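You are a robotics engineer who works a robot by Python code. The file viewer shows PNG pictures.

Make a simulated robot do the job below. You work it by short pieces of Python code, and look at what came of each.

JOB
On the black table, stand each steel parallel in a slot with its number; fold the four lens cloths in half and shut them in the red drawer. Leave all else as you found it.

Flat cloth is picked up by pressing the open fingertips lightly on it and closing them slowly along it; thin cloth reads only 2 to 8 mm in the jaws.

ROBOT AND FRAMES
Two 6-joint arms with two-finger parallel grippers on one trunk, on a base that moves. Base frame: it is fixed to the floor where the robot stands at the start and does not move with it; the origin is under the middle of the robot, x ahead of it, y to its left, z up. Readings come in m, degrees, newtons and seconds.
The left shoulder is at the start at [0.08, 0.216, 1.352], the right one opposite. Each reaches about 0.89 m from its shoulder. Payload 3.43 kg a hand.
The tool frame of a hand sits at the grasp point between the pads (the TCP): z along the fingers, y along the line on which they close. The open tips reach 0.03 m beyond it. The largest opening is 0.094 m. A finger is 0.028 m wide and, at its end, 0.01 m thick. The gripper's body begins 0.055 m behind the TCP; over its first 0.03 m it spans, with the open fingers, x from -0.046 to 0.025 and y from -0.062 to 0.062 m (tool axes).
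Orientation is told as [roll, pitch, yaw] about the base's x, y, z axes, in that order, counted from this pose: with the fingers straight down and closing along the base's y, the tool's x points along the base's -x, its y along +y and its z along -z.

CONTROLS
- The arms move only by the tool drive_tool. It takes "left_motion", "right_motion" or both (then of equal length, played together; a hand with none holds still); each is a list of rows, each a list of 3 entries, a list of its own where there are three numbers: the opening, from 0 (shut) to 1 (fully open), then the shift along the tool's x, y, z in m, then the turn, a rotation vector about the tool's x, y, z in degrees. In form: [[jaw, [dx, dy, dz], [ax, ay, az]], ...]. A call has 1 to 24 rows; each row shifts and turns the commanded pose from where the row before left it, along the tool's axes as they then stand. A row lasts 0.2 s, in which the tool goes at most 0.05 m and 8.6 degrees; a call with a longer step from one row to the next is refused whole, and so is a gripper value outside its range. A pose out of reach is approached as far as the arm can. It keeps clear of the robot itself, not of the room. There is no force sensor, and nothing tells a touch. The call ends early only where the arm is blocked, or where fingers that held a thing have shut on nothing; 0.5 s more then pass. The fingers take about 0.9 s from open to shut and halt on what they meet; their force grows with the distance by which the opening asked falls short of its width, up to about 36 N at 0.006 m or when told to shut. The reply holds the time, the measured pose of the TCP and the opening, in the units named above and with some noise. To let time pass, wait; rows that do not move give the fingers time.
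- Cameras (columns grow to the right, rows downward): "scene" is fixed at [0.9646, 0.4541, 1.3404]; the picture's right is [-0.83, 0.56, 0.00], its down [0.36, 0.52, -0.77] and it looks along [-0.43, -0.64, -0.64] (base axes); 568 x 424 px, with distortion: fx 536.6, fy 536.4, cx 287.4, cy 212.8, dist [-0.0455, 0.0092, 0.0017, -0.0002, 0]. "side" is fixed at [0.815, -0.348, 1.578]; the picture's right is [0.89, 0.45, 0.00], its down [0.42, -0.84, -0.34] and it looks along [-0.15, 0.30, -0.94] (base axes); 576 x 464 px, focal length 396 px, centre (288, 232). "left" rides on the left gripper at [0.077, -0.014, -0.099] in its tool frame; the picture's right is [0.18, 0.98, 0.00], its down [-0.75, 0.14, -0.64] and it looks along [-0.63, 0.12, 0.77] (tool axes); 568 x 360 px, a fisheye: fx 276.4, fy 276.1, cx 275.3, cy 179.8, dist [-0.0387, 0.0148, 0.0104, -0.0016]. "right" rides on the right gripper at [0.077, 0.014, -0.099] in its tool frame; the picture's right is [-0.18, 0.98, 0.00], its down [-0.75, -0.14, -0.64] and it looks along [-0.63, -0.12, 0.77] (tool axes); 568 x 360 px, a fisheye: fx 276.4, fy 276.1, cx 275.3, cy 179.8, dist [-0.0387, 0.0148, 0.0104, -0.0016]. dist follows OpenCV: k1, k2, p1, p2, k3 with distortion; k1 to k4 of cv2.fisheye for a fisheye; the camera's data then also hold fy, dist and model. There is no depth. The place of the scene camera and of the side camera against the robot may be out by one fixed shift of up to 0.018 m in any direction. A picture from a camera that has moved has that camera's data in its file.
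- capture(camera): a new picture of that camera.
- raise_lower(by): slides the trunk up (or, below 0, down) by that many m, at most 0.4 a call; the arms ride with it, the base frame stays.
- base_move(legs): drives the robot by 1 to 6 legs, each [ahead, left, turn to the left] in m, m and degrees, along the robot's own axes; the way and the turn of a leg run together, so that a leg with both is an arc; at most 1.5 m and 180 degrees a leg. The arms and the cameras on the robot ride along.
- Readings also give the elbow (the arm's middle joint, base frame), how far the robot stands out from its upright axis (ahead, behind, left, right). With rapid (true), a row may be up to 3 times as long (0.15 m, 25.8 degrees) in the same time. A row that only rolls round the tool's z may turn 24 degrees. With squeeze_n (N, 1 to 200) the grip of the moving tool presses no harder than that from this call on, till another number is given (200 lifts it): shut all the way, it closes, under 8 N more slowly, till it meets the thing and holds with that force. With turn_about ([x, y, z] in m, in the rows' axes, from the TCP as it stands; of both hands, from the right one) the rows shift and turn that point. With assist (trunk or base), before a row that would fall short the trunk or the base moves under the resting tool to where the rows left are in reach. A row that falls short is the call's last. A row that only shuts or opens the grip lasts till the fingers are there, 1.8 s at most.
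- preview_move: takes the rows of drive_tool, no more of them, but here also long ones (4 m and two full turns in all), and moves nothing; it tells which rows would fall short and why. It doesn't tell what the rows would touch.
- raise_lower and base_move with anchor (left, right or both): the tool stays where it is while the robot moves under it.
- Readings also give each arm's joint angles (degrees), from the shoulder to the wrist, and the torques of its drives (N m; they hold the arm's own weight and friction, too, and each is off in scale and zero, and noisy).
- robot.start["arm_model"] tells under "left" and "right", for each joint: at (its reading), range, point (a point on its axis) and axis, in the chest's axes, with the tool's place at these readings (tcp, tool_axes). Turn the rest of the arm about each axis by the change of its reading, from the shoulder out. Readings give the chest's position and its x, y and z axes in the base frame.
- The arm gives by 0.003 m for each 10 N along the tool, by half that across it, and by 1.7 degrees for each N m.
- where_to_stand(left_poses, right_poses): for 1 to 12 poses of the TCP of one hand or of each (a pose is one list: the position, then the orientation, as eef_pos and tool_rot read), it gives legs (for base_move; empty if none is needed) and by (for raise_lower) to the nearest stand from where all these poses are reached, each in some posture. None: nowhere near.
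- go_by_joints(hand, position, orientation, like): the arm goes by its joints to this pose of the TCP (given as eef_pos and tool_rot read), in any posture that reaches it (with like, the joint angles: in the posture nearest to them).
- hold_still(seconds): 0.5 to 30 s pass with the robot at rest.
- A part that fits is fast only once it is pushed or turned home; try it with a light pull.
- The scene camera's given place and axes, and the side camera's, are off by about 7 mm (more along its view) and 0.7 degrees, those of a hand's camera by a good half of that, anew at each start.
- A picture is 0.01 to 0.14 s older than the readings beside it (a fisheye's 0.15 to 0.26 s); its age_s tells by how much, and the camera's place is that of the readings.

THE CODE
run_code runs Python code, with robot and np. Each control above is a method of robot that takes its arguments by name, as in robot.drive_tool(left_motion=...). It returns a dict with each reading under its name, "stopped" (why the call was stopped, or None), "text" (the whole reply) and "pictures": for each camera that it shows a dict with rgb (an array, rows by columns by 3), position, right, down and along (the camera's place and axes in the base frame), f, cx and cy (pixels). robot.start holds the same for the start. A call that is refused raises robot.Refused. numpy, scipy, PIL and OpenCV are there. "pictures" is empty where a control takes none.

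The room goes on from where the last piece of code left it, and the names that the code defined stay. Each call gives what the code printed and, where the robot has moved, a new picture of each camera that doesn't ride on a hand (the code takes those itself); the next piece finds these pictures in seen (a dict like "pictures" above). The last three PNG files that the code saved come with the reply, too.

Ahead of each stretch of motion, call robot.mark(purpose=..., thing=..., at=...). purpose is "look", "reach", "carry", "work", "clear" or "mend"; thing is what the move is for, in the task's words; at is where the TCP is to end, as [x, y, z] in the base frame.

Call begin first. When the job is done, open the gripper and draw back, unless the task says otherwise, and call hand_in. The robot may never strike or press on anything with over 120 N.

Request:
begin()

```text
The code runs in /workdir/runs/start0.
time_s: 0.0
left_eef_pos: [0.5609, 0.2692, 0.9255]
left_tool_rot: [0.1, 0.1, 0.1]
left_gripper_width: 0.094
left_joint angles: [6.3, 23.6, 0.0, 90.6, -0.1, -114.3, -6.3]
left_joint torques: [-0.39, 14.73, -0.53, 6.82, -0.15, 0.0, -0.17]
left_elbow: [0.258, 0.235, 1.034]
right_eef_pos: [0.4245, -0.1801, 0.8329]
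right_tool_rot: [0.1, -0.1, 0.0]
right_gripper_width: 0.094
right_joint angles: [-5.8, -1.1, 0.0, 106.7, 0.1, -105.5, 5.8]
right_joint torques: [-0.2, 11.56, -0.35, 6.96, -0.01, 0.02, -0.02]
right_elbow: [0.11, -0.213, 0.989]
trunk travel left (down, up): [-0.683, 0.157]
robot x, y, heading: [-0.0024, 0.002, -0.1]
stands out: [0.61, 0.33, 0.33, 0.3]
chest position: [0.0003, -0.0, 1.3514]
chest axes: [[1.0, 0.0, -0.0002], [0.0, 1.0, 0.0], [0.0002, 0.0, 1.0]]
at 0 s; pictures: scene, side
```

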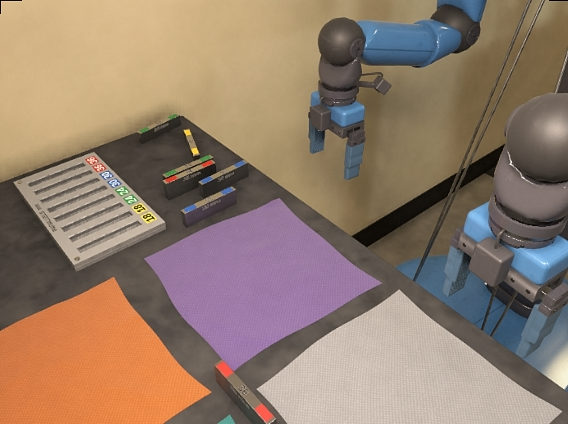

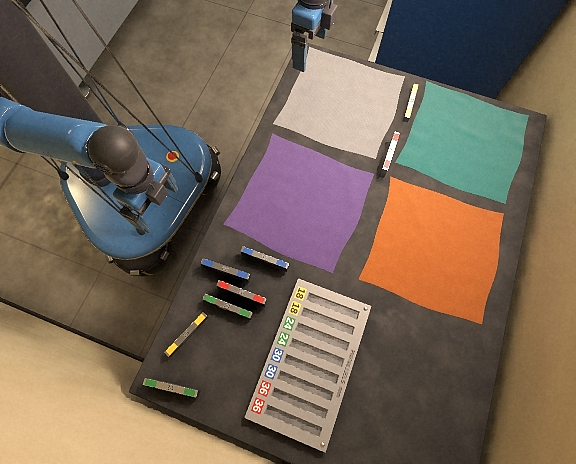

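```python
import pprint
s=robot.start
for k,v in s.items():
    if k=='pictures':
        for c,p in v.items():
            print(c,{a:(b if a!='rgb' else b.shape) for a,b in p.items()})
    elif k!='text':
        print(k); pprint.pprint(v,width=160,compact=True)
from PIL import Image
for c in ['left','right']:
    r=robot.capture(camera=c)
    p=r['pictures'][c]
    print({a:(b if a!='rgb' else b.shape) for a,b in p.items()})
    Image.fromarray(p['rgb']).resize((1136,720),Image.LANCZOS).save(c+'0.png')
print([m for m in dir(robot) if not m.startswith('_')])
```

```text
stopped
None
time_s
0.0
left_eef_pos
[0.5609, 0.2692, 0.9255]
left_tool_rot
[0.1, 0.1, 0.1]
left_gripper_width
0.094
left_joint angles
[6.3, 23.6, 0.0, 90.6, -0.1, -114.3, -6.3]
left_joint torques
[-0.39, 14.73, -0.53, 6.82, -0.15, 0.0, -0.17]
left_elbow
[0.258, 0.235, 1.034]
right_eef_pos
[0.4245, -0.1801, 0.8329]
right_tool_rot
[0.1, -0.1, 0.0]
right_gripper_width
0.094
right_joint angles
[-5.8, -1.1, 0.0, 106.7, 0.1, -105.5, 5.8]
right_joint torques
[-0.2, 11.56, -0.35, 6.96, -0.01, 0.02, -0.02]
right_elbow
[0.11, -0.213, 0.989]
trunk travel left (down, up)
[-0.683, 0.157]
robot x, y, heading
[-0.0024, 0.002, -0.1]
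stands out
[0.61, 0.33, 0.33, 0.3]
chest position
[0.0003, -0.0, 1.3514]
chest axes
[[1.0, 0.0, -0.0002], [0.0, 1.0, 0.0], [0.0002, 0.0, 1.0]]
scene {'position': array([0.9646, 0.4541, 1.3404]), 'right': array([-0.8263,  0.5632,  0.    ]), 'down': array([ 0.3577,  0.5248, -0.7724]), 'along': array([-0.435 , -0.6382, -0.6351]), 'f': 536.6, 'cx': 287.4, 'cy': 212.8, 'fy': 536.4, 'dist': array([-0.0455,  0.0092,  0.0017, -0.0002,  0.    ]), 'model': 'radial', 'age_s': 0.083, 'rgb': (424, 568, 3)}
right {'position': array([ 0.3478, -0.1663,  0.9324]), 'right': array([0.1833, 0.9831, 0.0026]), 'down': array([ 0.7524, -0.1419,  0.6432]), 'along': array([ 0.6327, -0.116 , -0.7656]), 'f': 276.4, 'cx': 275.3, 'cy': 179.8, 'fy': 276.1, 'dist': array([-0.0387,  0.0148,  0.0104, -0.0016]), 'model': 'fisheye', 'age_s': 0.197, 'rgb': (360, 568, 3)}
left {'position': array([0.4827, 0.2545, 1.0249]), 'right': array([-0.1859,  0.9825,  0.0021]), 'down': array([0.7539, 0.1413, 0.6417]), 'along': array([ 0.6302,  0.121 , -0.7669]), 'f': 276.4, 'cx': 275.3, 'cy': 179.8, 'fy': 276.1, 'dist': array([-0.0387,  0.0148,  0.0104, -0.0016]), 'model': 'fisheye', 'age_s': 0.184, 'rgb': (360, 568, 3)}
side {'position': array([ 0.815, -0.348,  1.578]), 'right': array([0.8925, 0.4511, 0.    ]), 'down': array([ 0.4244, -0.8395, -0.3392]), 'along': array([-0.153 ,  0.3027, -0.9407]), 'f': 396.5, 'cx': 288.0, 'cy': 232.0, 'age_s': 0.063, 'rgb': (464, 576, 3)}
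arm_model
{'left': {'at': [6.32, 23.61, 0.0, 90.6, -0.08, -114.28, -6.27],
          'axis': [[-0.0002, 0.0, 1.0], [0.1101, -0.9939, 0.0], [0.0, 0.0, 0.0], [0.1101, -0.9939, 0.0], [-0.9064, -0.1004, -0.4104],
                   [0.1107, -0.9939, -0.0013], [0.0011, -0.0012, 1.0]],
          'point': [[0.0797, 0.2156, 0.1021], [0.0797, 0.2156, 0.0002], [0.123, 0.2204, -0.0994], [0.2578, 0.2353, -0.317], [0.365, 0.2472, -0.309],
                    [0.5607, 0.2689, -0.2204], [0.5606, 0.269, -0.2904]],
          'range': [[-107.0, 107.0], [-66.0, 124.0], [0.0, 0.0], [2.0, 147.0], [-164.0, 164.0], [-115.0, 115.0], [-172.0, 172.0]],
          'slides': [False, False, False, False, False, False, False],
          'tcp': [0.5605, 0.2691, -0.4254],
          'tool_axes': [[-1.0, -0.0015, 0.0011], [-0.0015, 1.0, 0.0012], [-0.0011, 0.0012, -1.0]]},
 'right': {'at': [-5.85, -1.11, 0.0, 106.7, 0.07, -105.48, 5.84],
           'axis': [[0.0002, 0.0, -1.0], [0.1018, -0.9948, 0.0], [0.0, 0.0, 0.0], [0.1018, -0.9948, 0.0], [0.9582, 0.0981, 0.2688], [0.1022, -0.9948, -0.0012],
                    [0.0018, 0.0014, -1.0]],
           'point': [[0.0797, -0.2157, 0.1021], [0.0797, -0.2157, 0.0002], [0.0776, -0.2159, -0.1085], [0.1096, -0.2126, -0.3629], [0.2169, -0.2016, -0.3712],
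                     [0.4238, -0.1804, -0.3131], [0.4239, -0.1803, -0.3831]],
           'range': [[-107.0, 107.0], [-66.0, 124.0], [0.0, 0.0], [2.0, 147.0], [-164.0, 164.0], [-115.0, 115.0], [-172.0, 172.0]],
           'slides': [False, False, False, False, False, False, False],
           'tcp': [0.4241, -0.1801, -0.5181],
           'tool_axes': [[-1.0, -0.0004, -0.0018], [-0.0004, 1.0, 0.0014], [0.0018, 0.0014, -1.0]]}}
{'position': array([0.4827, 0.2545, 1.0249]), 'right': array([-0.1859,  0.9825,  0.0021]), 'down': array([0.7539, 0.1413, 0.6417]), 'along': array([ 0.6302,  0.121 , -0.7669]), 'f': 276.4, 'cx': 275.3, 'cy': 179.8, 'fy': 276.1, 'dist': array([-0.0387,  0.0148,  0.0104, -0.0016]), 'model': 'fisheye', 'age_s': 0.184, 'rgb': (360, 568, 3)}
{'position': array([ 0.3478, -0.1663,  0.9324]), 'right': array([0.1833, 0.9831, 0.0026]), 'down': array([ 0.7524, -0.1419,  0.6432]), 'along': array([ 0.6327, -0.116 , -0.7656]), 'f': 276.4, 'cx': 275.3, 'cy': 179.8, 'fy': 276.1, 'dist': array([-0.0387,  0.0148,  0.0104, -0.0016]), 'model': 'fisheye', 'age_s': 0.197, 'rgb': (360, 568, 3)}
['Refused', 'start']
at 0 s; pictures: left0.png, right0.png
```

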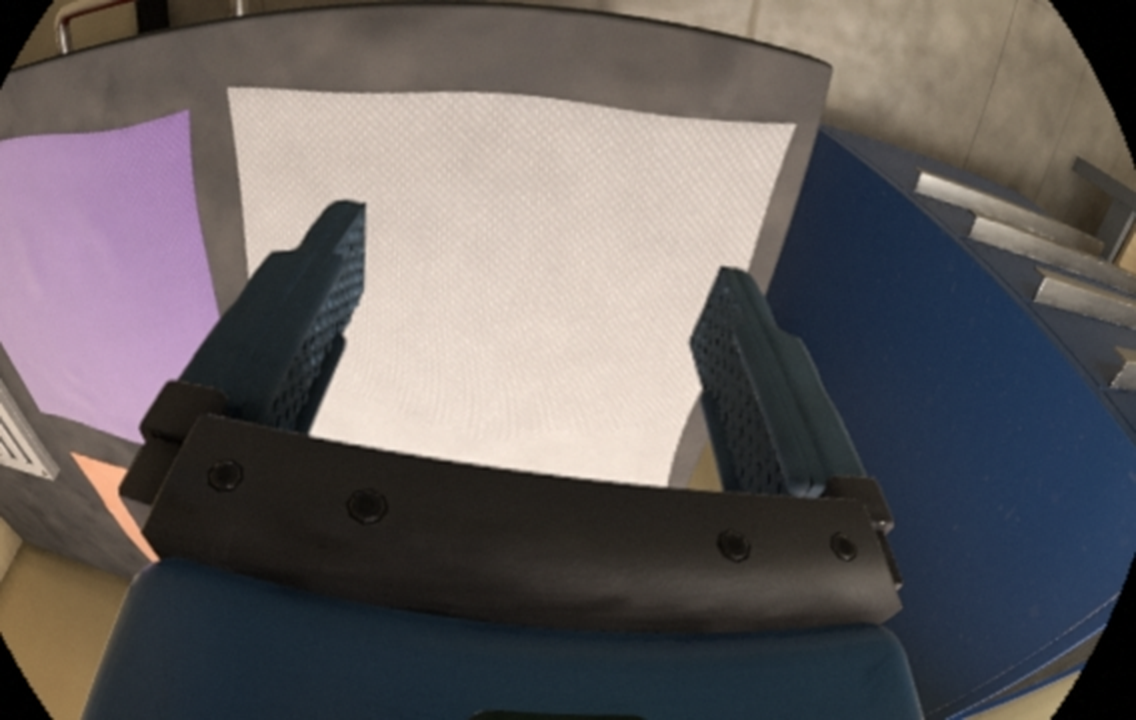

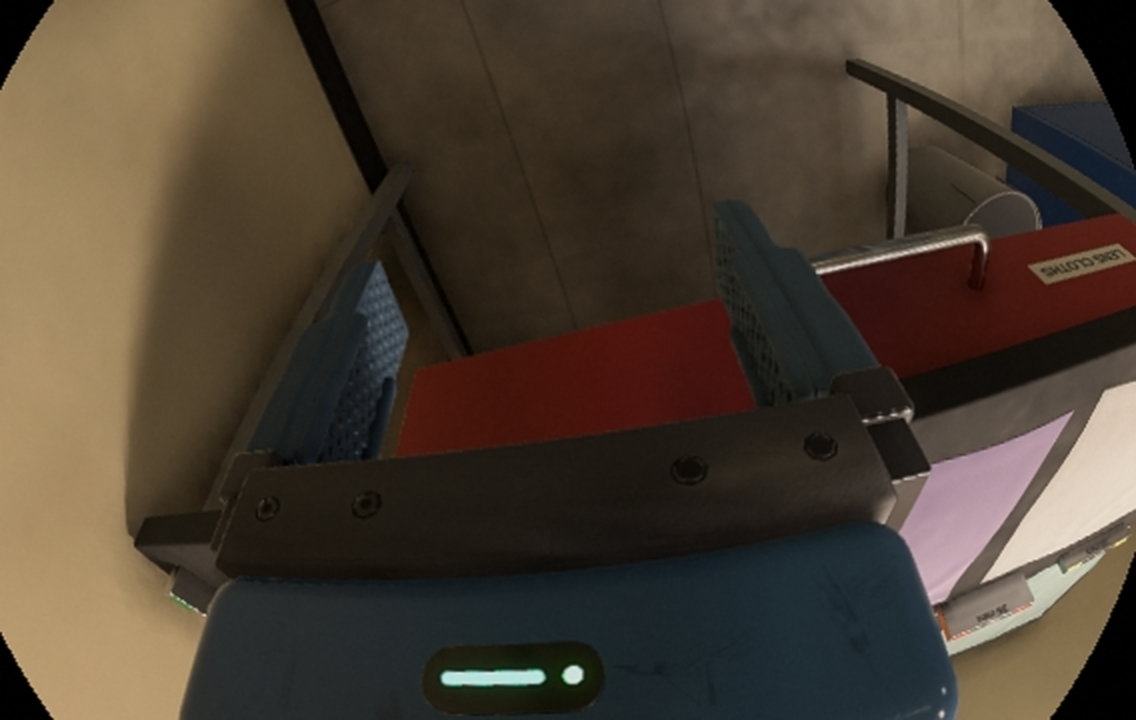

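```python
import cv2, numpy as np
from scipy.spatial.transform import Rotation as Rot
np.set_printoptions(precision=4,suppress=True,linewidth=160)
def Kof(p): return np.array([[p['f'],0,p['cx']],[0,p.get('fy',p['f']),p['cy']],[0,0,1.]])
def Rof(p): return np.array([p['right'],p['down'],p['along']],float)
def proj(p,P):
    P=np.atleast_2d(np.array(P,float)); Q=(P-p['position'])@Rof(p).T
    m=p.get('model')
    if m=='fisheye':
        r=np.hypot(Q[:,0],Q[:,1]); th=np.arctan2(r,Q[:,2]); k=p['dist']
        td=th*(1+k[0]*th**2+k[1]*th**4+k[2]*th**6+k[3]*th**8)
        s=td/np.maximum(r,1e-12)
        return np.c_[p['f']*Q[:,0]*s+p['cx'],p['fy']*Q[:,1]*s+p['cy']]
    d=np.array(p['dist'],float) if m=='radial' else np.zeros(5)
    return cv2.projectPoints(Q.reshape(-1,1,3),np.zeros(3),np.zeros(3),Kof(p),d)[0].reshape(-1,2)
def ray(p,uv):
    uv=np.atleast_2d(np.array(uv,float)); m=p.get('model')
    if m=='fisheye':
        x=(uv[:,0]-p['cx'])/p['f']; y=(uv[:,1]-p['cy'])/p['fy']; td=np.hypot(x,y); th=td.copy(); k=p['dist']
        for i in range(20):
            f=th*(1+k[0]*th**2+k[1]*th**4+k[2]*th**6+k[3]*th**8)-td
            df=1+3*k[0]*th**2+5*k[1]*th**4+7*k[2]*th**6+9*k[3]*th**8
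            th-=f/df
        s=np.sin(th)/np.maximum(td,1e-12); D=np.c_[x*s,y*s,np.cos(th)]
    else:
        d=np.array(p['dist'],float) if m=='radial' else np.zeros(5)
        n=cv2.undistortPoints(uv.reshape(-1,1,2),Kof(p),d).reshape(-1,2); D=np.c_[n,np.ones(len(n))]
    D=D@Rof(p); return D/np.linalg.norm(D,axis=1)[:,None]
def onz(p,uv,z):
    D=ray(p,uv); t=(z-p['position'][2])/D[:,2]; return p['position']+D*t[:,None]
def tri(obs):
    A=np.zeros((3,3)); b=np.zeros(3); L=[]
    for p,uv in obs:
        d=ray(p,uv)[0]; M=np.eye(3)-np.outer(d,d); A+=M; b+=M@p['position']; L.append((M,p['position']))
    X=np.linalg.solve(A,b); return X,[round(float(np.linalg.norm(M@(X-o))),4) for M,o in L]
def crop(p,box,s,name,grid=True,gamma=1.0):
    x0,y0,x1,y1=box; im=p['rgb'][y0:y1,x0:x1]
    if gamma!=1: im=(255*(im/255.)**gamma).astype(np.uint8)
    im=cv2.resize(im,None,fx=s,fy=s,interpolation=cv2.INTER_CUBIC).copy()
    if grid:
        st=10 if s>=5 else (20 if s>=3 else 50)
        for x in range((x0+st-1)//st*st,x1,st):
            X=int((x-x0+.5)*s); cv2.line(im,(X,0),(X,8),(255,255,0),1); cv2.putText(im,str(x),(X-10,20),0,0.35,(255,255,0),1)
        for y in range((y0+st-1)//st*st,y1,st):
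            Y=int((y-y0+.5)*s); cv2.line(im,(0,Y),(8,Y),(255,255,0),1); cv2.putText(im,str(y),(10,Y+4),0,0.35,(255,255,0),1)
    Image.fromarray(im).save(name)
def cap(c,n=1):
    ps=[robot.capture(camera=c)['pictures'][c] for i in range(n)]
    p=dict(ps[-1]); 
    if n>1: p['rgb']=np.mean([q['rgb'].astype(float) for q in ps],0).round().astype(np.uint8)
    return p
S0=cap('scene',6); D0=cap('side',6); L0=cap('left',4); R0=cap('right',4)
crop(S0,(0,100,280,290),5,'a.png',gamma=.8)
crop(D0,(120,230,390,464),5,'b.png',gamma=.8)
crop(D0,(200,30,576,340),3,'c.png',gamma=.8)
```

```text
at 0 s; pictures: a.png, b.png, c.png
```

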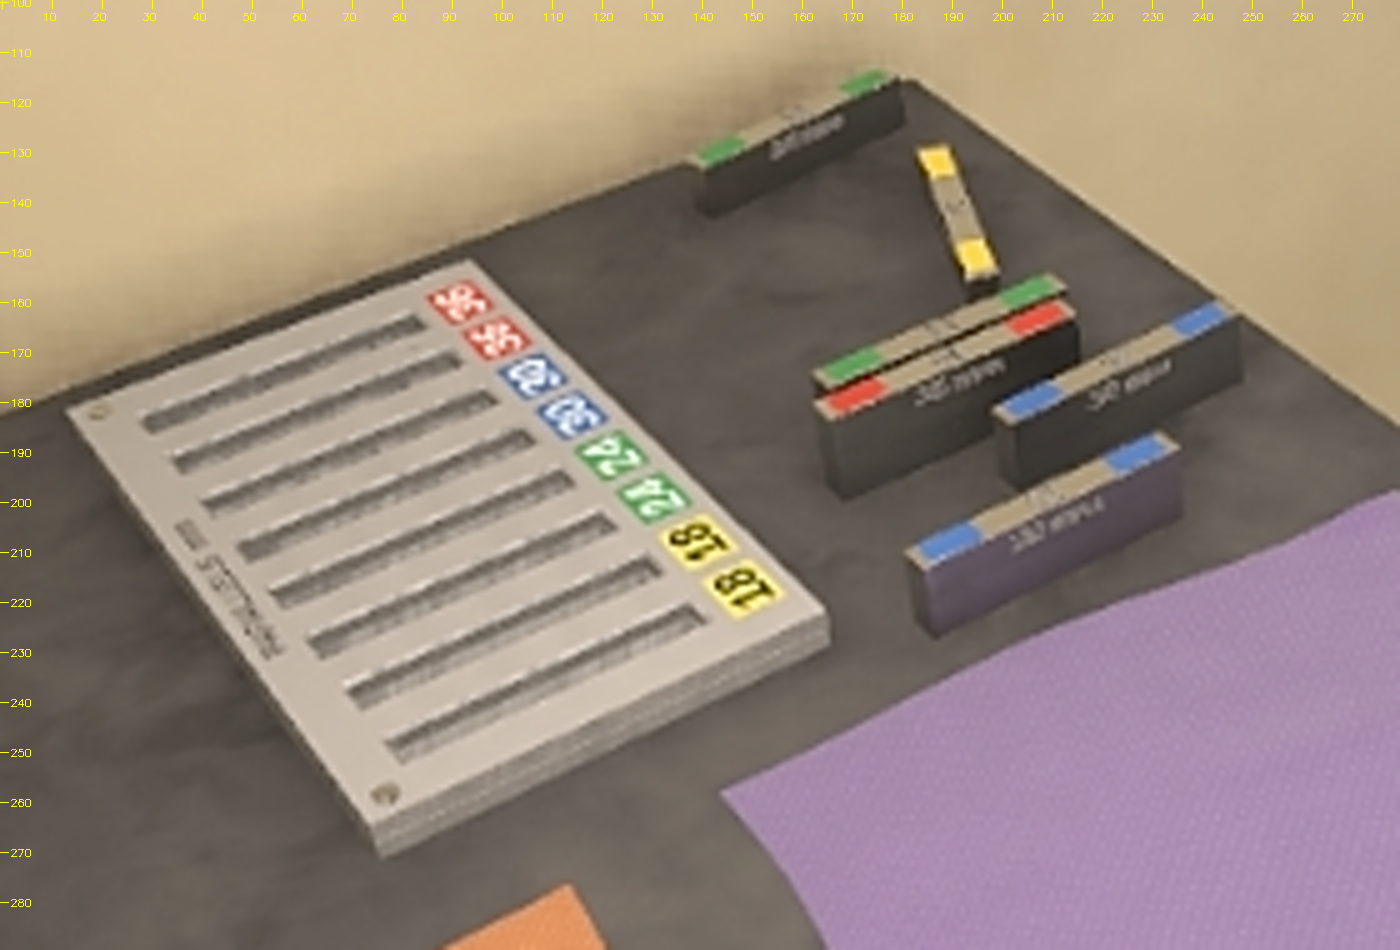

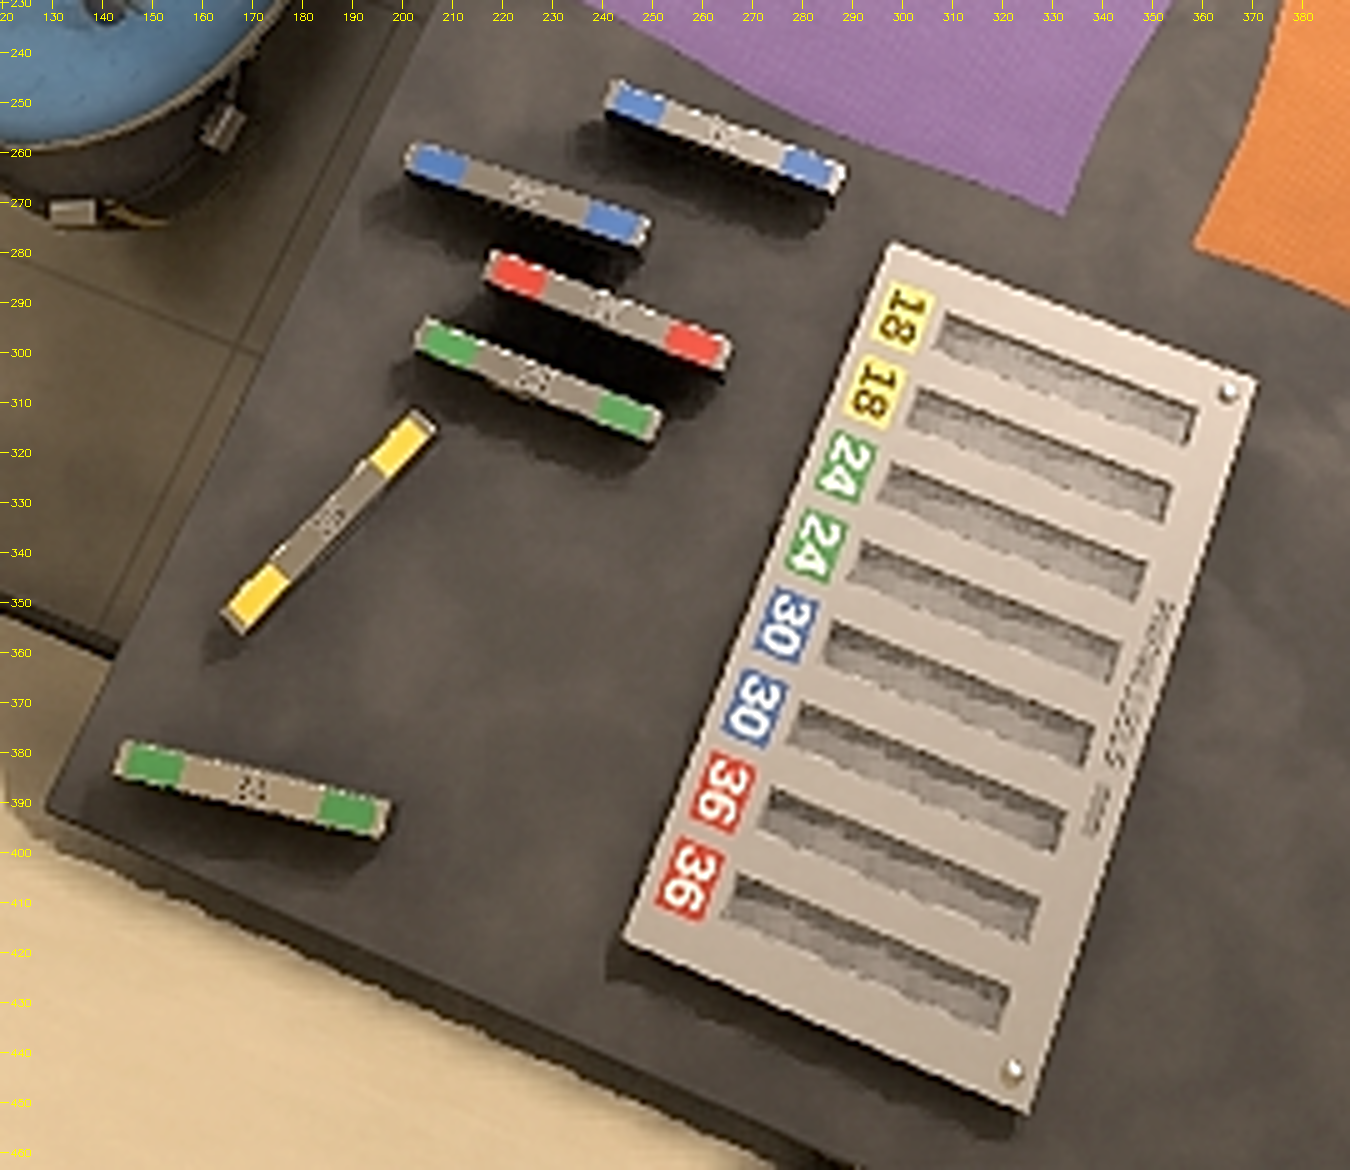

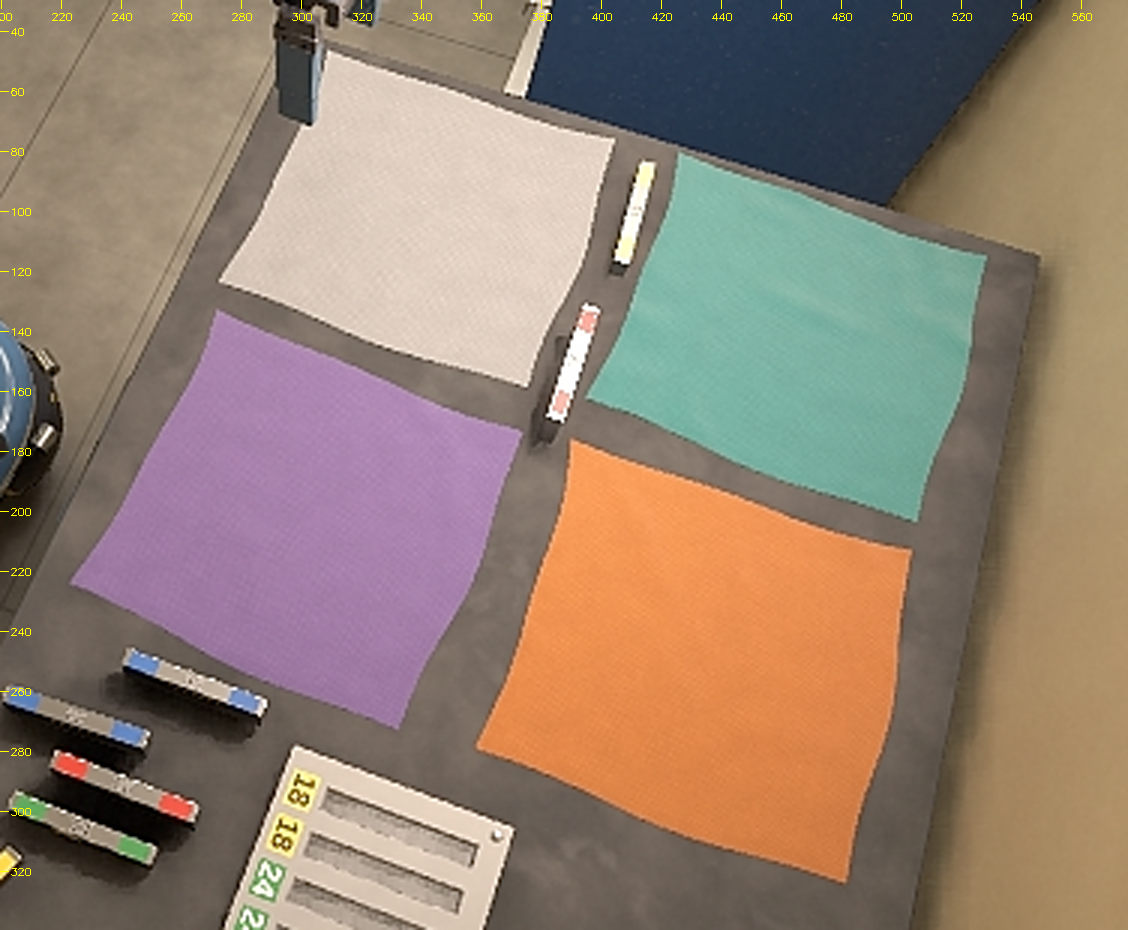

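```python
A=lambda X,Y:(X/5-.5,Y/5+100-.5)
B=lambda X,Y:(X/5+120-.5,Y/5+230-.5)
C=lambda X,Y:(X/3+200-.5,Y/3+30-.5)
H=lambda X,Y:(X/2-.5,Y/2-.5)
pts={'trayFL':(A(828,612),B(890,243)),'trayBL':(A(372,825),B(1257,380)),'trayFR':(A(470,260),B(623,935)),'trayBR':(A(66,410),B(1030,1112)),
'purpBR':(A(720,793),B(1065,215)),'purpFR':((278,198.5),C(70,583)),'purpFL':((381.5,284),C(217,309)),'orFR':(A(570,883),B(1193,246)),'orFL':((211,392),C(570,438)),
'whFR':((399,289.5),C(218,281)),'whBR':((257,389),C(528,387)),'whFL':((561,410),C(327,50)),'tabFR':(A(915,80),B(46,808))}
for k,(a,b) in pts.items(): print(k,*tri([(S0,a),(D0,b)]))
print(tri([(L0,H(228,87)),(D0,C(218,281))]),tri([(L0,H(228,87)),(S0,(399,289.5))]))
print(tri([(L0,H(796,124)),(D0,C(327,50))]),tri([(L0,H(796,124)),(S0,(561,410))]))
print(tri([(L0,H(189,110)),(D0,C(217,309))]),tri([(L0,H(189,110)),(S0,(381.5,284))]))
crop(S0,(190,170,568,424),3,'a.png')
crop(R0,(330,0,568,360),4,'b.png',gamma=.6)
crop(S0,(280,0,568,424),3,'c.png',gamma=.8)
```

```text
trayFL [ 0.7567 -0.1781  0.7994] [0.0072, 0.0072]
trayBL [ 0.907  -0.1619  0.8015] [0.0051, 0.0051]
trayFR [ 0.7827 -0.4474  0.7951] [0.0065, 0.0065]
trayBR [ 0.9345 -0.4318  0.7964] [0.004, 0.004]
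purpBR [ 0.814  -0.1327  0.7882] [0.0068, 0.0068]
purpFR [ 0.5649 -0.1435  0.7872] [0.0109, 0.0109]
purpFL [0.5532 0.1028 0.7887] [0.0111, 0.0111]
orFR [ 0.865  -0.1209  0.7893] [0.006, 0.006]
orFL [0.8361 0.123  0.7931] [0.0081, 0.0081]
whFR [0.5418 0.1251 0.79  ] [0.0104, 0.0104]
whBR [0.7909 0.1488 0.7926] [0.0072, 0.0072]
whFL [0.5182 0.3667 0.7922] [0.0106, 0.0106]
tabFR [ 0.5699 -0.5097  0.7771] [0.0086, 0.0086]
(array([0.5367, 0.1219, 0.8049]), [0.0, 0.0]) (array([0.5428, 0.1116, 0.7775]), [0.0053, 0.0053])
(array([0.5133, 0.3655, 0.805 ]), [0.0019, 0.0019]) (array([0.521 , 0.3693, 0.7871]), [0.0077, 0.0077])
(array([0.5476, 0.0992, 0.8049]), [0.0001, 0.0001]) (array([0.5549, 0.0878, 0.7773]), [0.0067, 0.0067])
at 0 s; pictures: a.png, b.png, c.png
```

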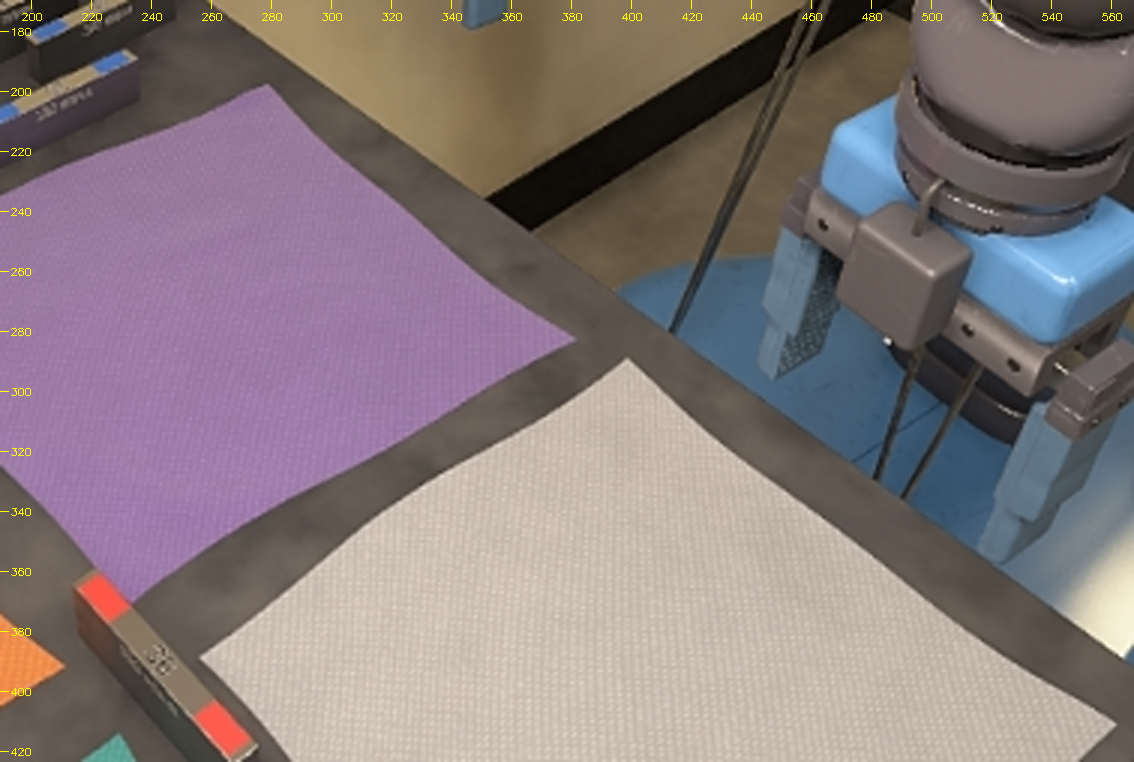

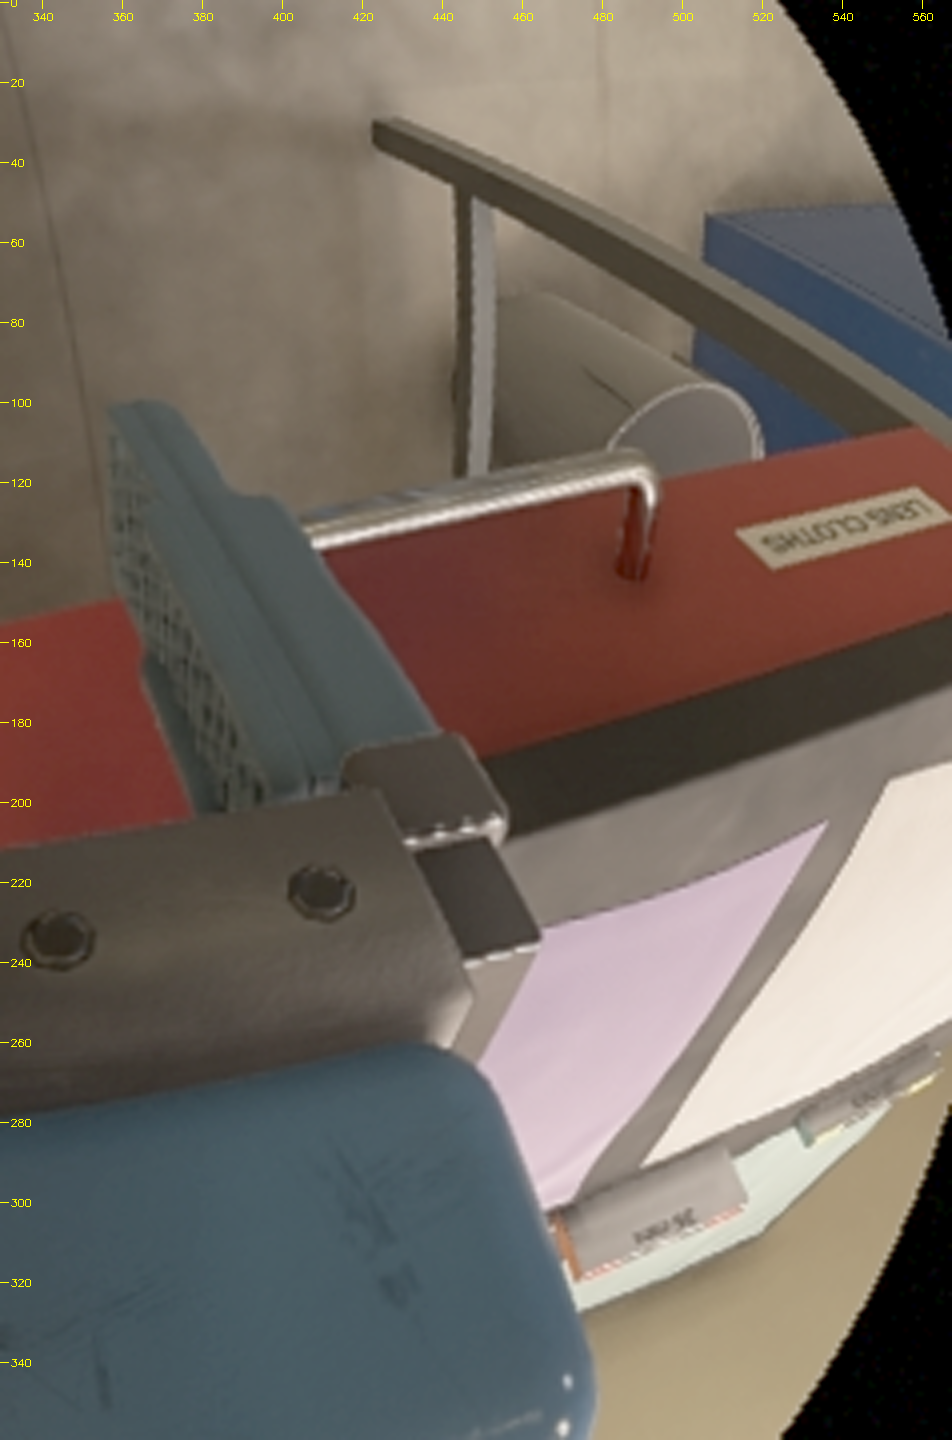

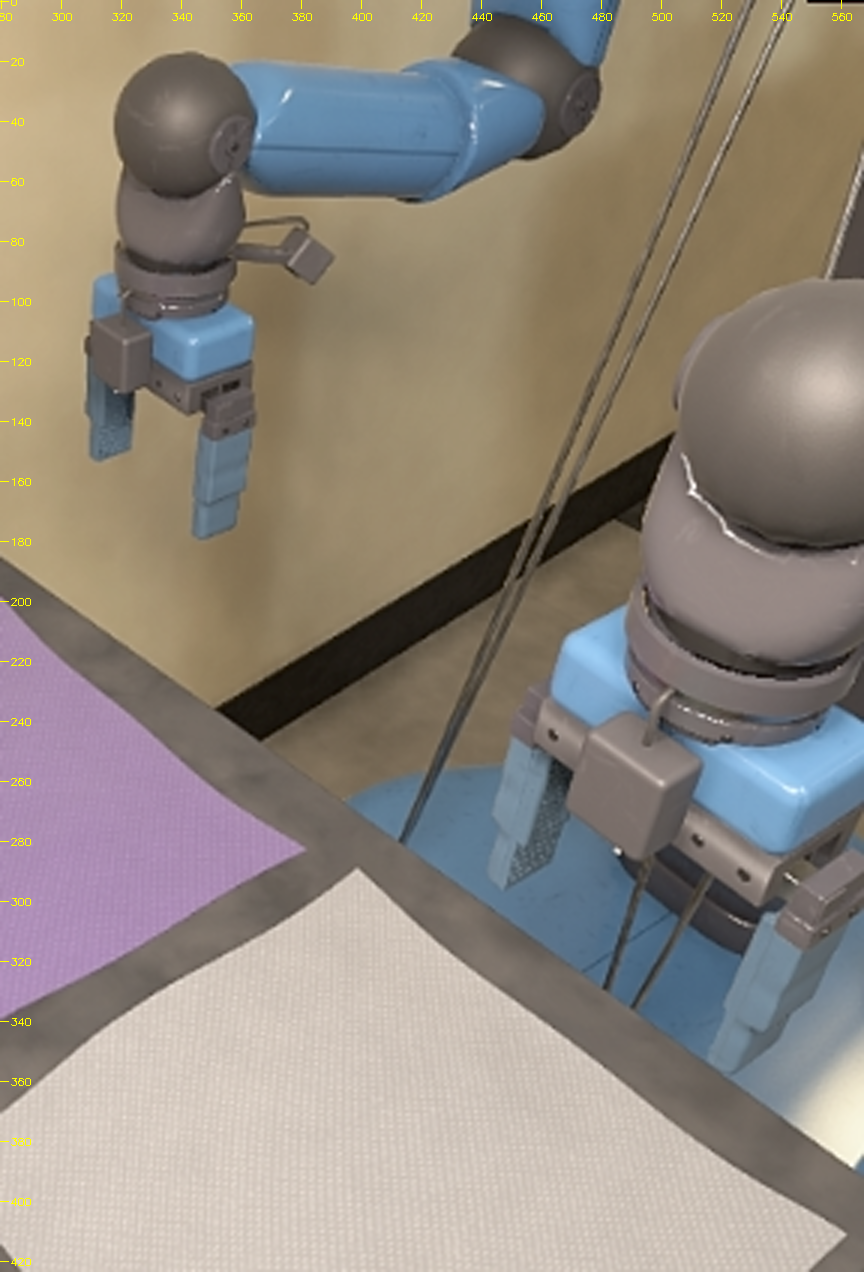

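```python
def toolR(rpy):
    return Rot.from_euler('xyz',rpy,degrees=True).as_matrix()@np.diag([-1.,1,-1])
st=robot.start
def tips(pos,R,w):
    out={}
    for sy in (-1,1):
        for sx in (-1,1):
            for t,n in ((0,'i'),(0.01,'o')):
                out[(sy,sx,n)]=np.array(pos)+R@np.array([sx*0.014,sy*(w/2+t),0.03])
    return out
def mcrop(p,box,s,marks=None,gamma=1.0):
    x0,y0,x1,y1=box; im=p['rgb'][y0:y1,x0:x1]
    if gamma!=1: im=(255*(im/255.)**gamma).astype(np.uint8)
    im=cv2.resize(im,None,fx=s,fy=s,interpolation=cv2.INTER_CUBIC).copy()
    stp=5 if s>=10 else 10 if s>=4 else 20
    for x in range((x0+stp-1)//stp*stp,x1,stp):
        X=int((x-x0+.5)*s); cv2.line(im,(X,0),(X,8),(255,255,0),1); cv2.putText(im,str(x),(X-10,20),0,0.35,(255,255,0),1)
    for y in range((y0+stp-1)//stp*stp,y1,stp):
        Y=int((y-y0+.5)*s); cv2.line(im,(0,Y),(8,Y),(255,255,0),1); cv2.putText(im,str(y),(10,Y+4),0,0.35,(255,255,0),1)
    if marks is not None:
        for u,v in marks:
            cv2.circle(im,(int(round((u-x0+.5)*s)),int(round((v-y0+.5)*s))),2,(255,0,0),-1)
    return im
def tile(ims,name,cols=2):
    h=max(i.shape[0] for i in ims); w=max(i.shape[1] for i in ims); rows=(len(ims)+cols-1)//cols
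    o=np.zeros((h*rows,w*cols,3),np.uint8)
    for k,i in enumerate(ims): o[(k//cols)*h:(k//cols)*h+i.shape[0],(k%cols)*w:(k%cols)*w+i.shape[1]]=i
    Image.fromarray(o).save(name)
TL=np.array(list(tips(st['left_eef_pos'],toolR(st['left_tool_rot']),.094).values()))
TR=np.array(list(tips(st['right_eef_pos'],toolR(st['right_tool_rot']),.094).values()))
tile([mcrop(S0,(300,130,370,190),10,proj(S0,TR),.8),mcrop(S0,(425,255,495,315),10,proj(S0,TL),.8),mcrop(S0,(495,315,565,375),10,proj(S0,TL),.8),mcrop(D0,(275,20,345,80),10,proj(D0,TL),.7)],'a.png')
tile([mcrop(L0,(135,85,205,145),10,proj(L0,TL),.6),mcrop(L0,(335,120,405,180),10,proj(L0,TL),.6),mcrop(R0,(150,115,220,175),10,proj(R0,TR),.6),mcrop(R0,(340,85,410,145),10,proj(R0,TR),.6)],'b.png')
tile([mcrop(D0,(0,90,240,290),5,proj(D0,TR),.7)],'c.png',1)
```

```text
at 0 s; pictures: a.png, b.png, c.png
```

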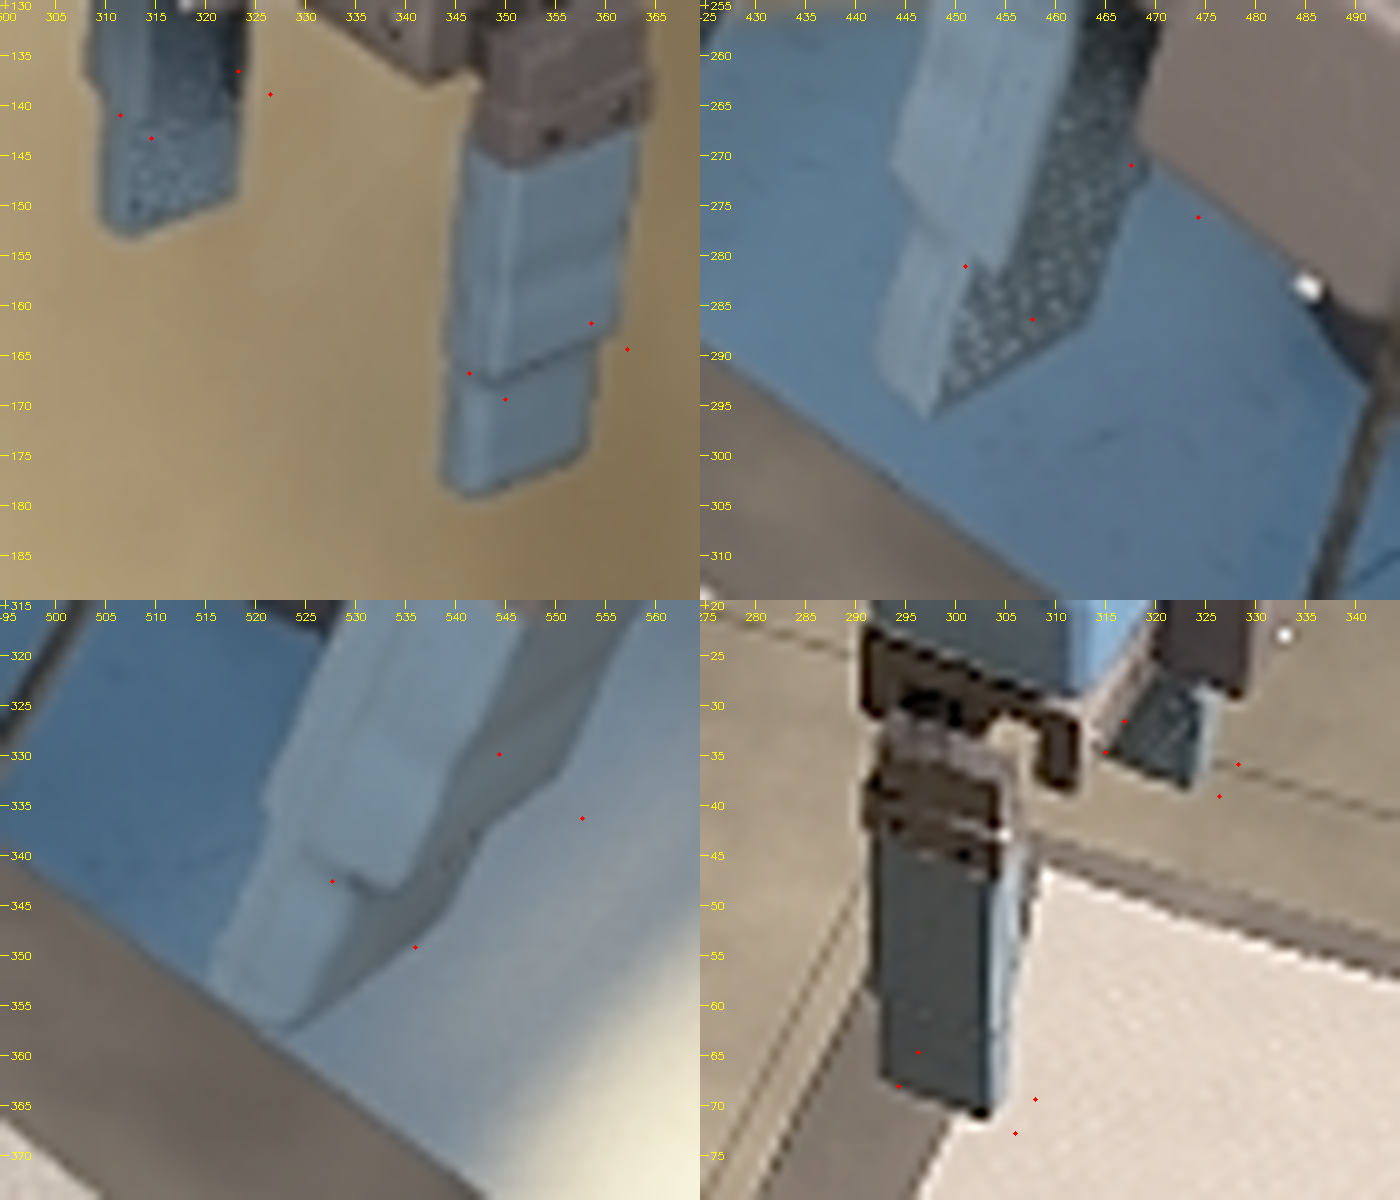

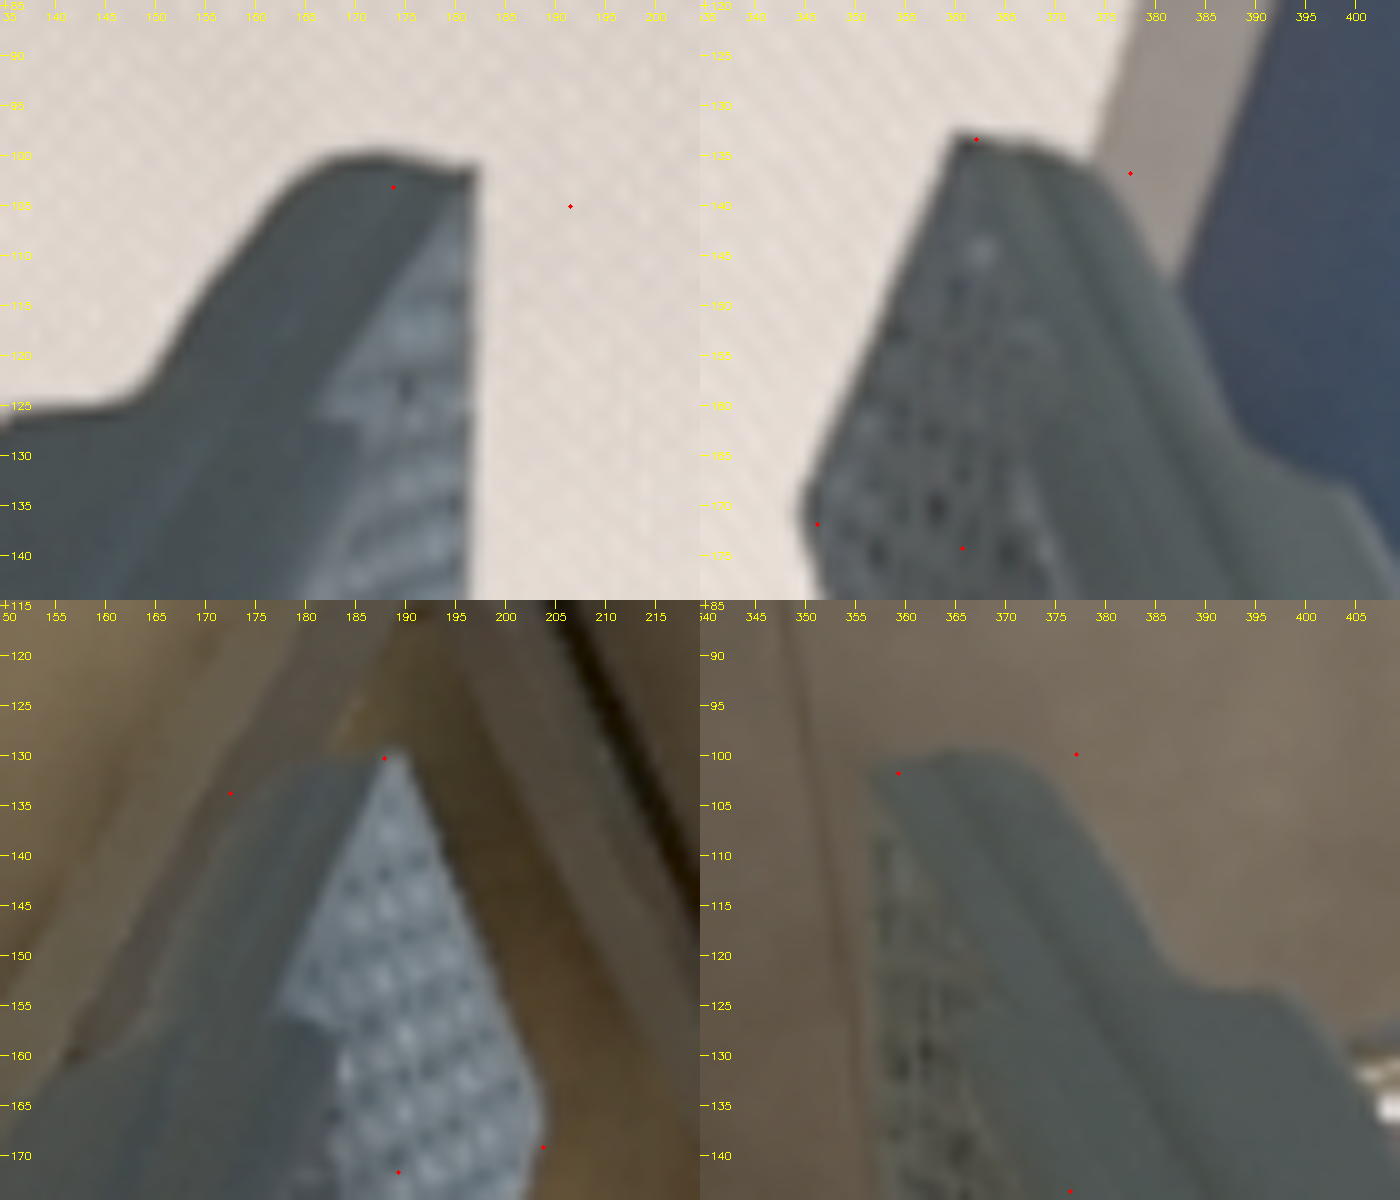

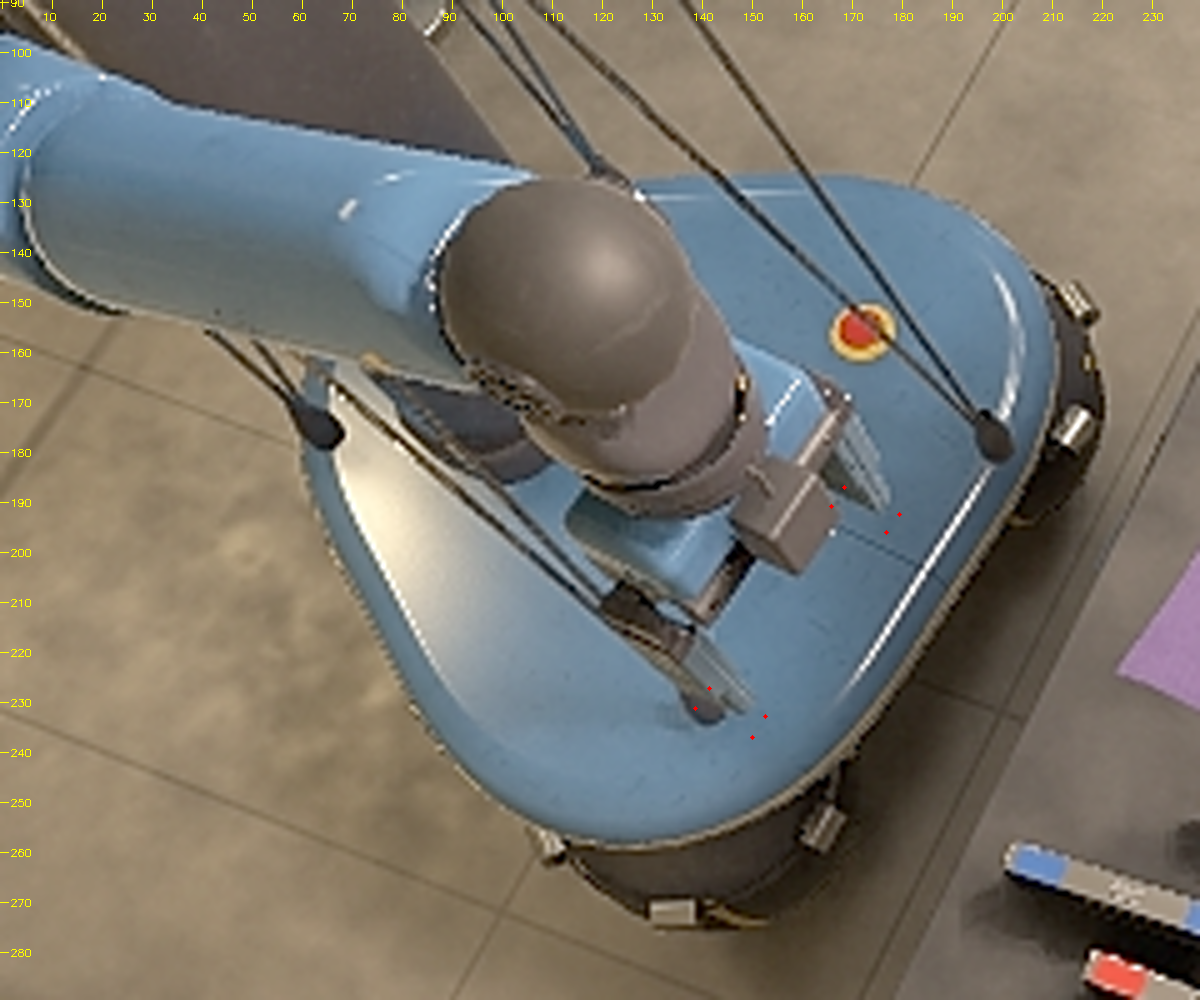

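```python
def zooms(items,name,r=10,s=14,cols=5,gamma=.8):
    ims=[]
    for lab,p,(u,v) in items:
        H_,W_=p['rgb'].shape[:2]
        x0=int(np.clip(round(u)-r,0,W_-2*r)); y0=int(np.clip(round(v)-r,0,H_-2*r))
        im=mcrop(p,(x0,y0,x0+2*r,y0+2*r),s,[(u,v)],gamma)
        cv2.putText(im,lab,(5,2*r*s-6),0,0.45,(0,255,0),1); im[-1]=0; im[:,-1]=0
        ims.append(im)
    tile(ims,name,cols)
oS={'trayFL':A(828,612),'trayBL':A(372,825),'trayFR':A(470,260),'trayBR':A(66,410),'purpBR':A(720,793),'purpFR':(278.5,197.8),'purpFL':(381.5,282.7),'orFR':A(570,883),'orFL':(211.3,391.3),'whFR':(398.7,288.8),'whBR':(256.3,388.7),'whFL':(561.5,410.8),'tealFR':(229.7,414),'scrL':A(385,795),'scrR':A(99,411)}
oD={'trayFL':B(890,243),'trayBL':B(1257,380),'trayFR':B(623,935),'trayBR':B(1030,1112),'purpBR':B(1065,215),'purpFR':C(70,583),'purpFL':C(217,309),'orFR':B(1193,246),'orFL':C(570,438),'whFR':C(218,281),'whBR':C(528,387),'whFL':C(327,50),'tealFR':C(586,398),'scrL':B(1227,391),'scrR':B(1012,1073)}
oL={'whFR':H(228,87),'whFL':H(796,124),'purpFL':H(189,110),'orFR':H(72,452),'purpBR':H(42,412),'trayBL':H(52,478)}
oR={'purpFL':(536.5,204.5),'whFR':(551.5,194.3),'whBR':(489,290.5)}
zooms([(k,S0,v) for k,v in oS.items()],'a.png')
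zooms([(k,D0,v) for k,v in oD.items()],'b.png')
zooms([(k,L0,v) for k,v in oL.items()]+[(k,R0,v) for k,v in oR.items()],'c.png')
```

```text
at 0 s; pictures: a.png, b.png, c.png
```

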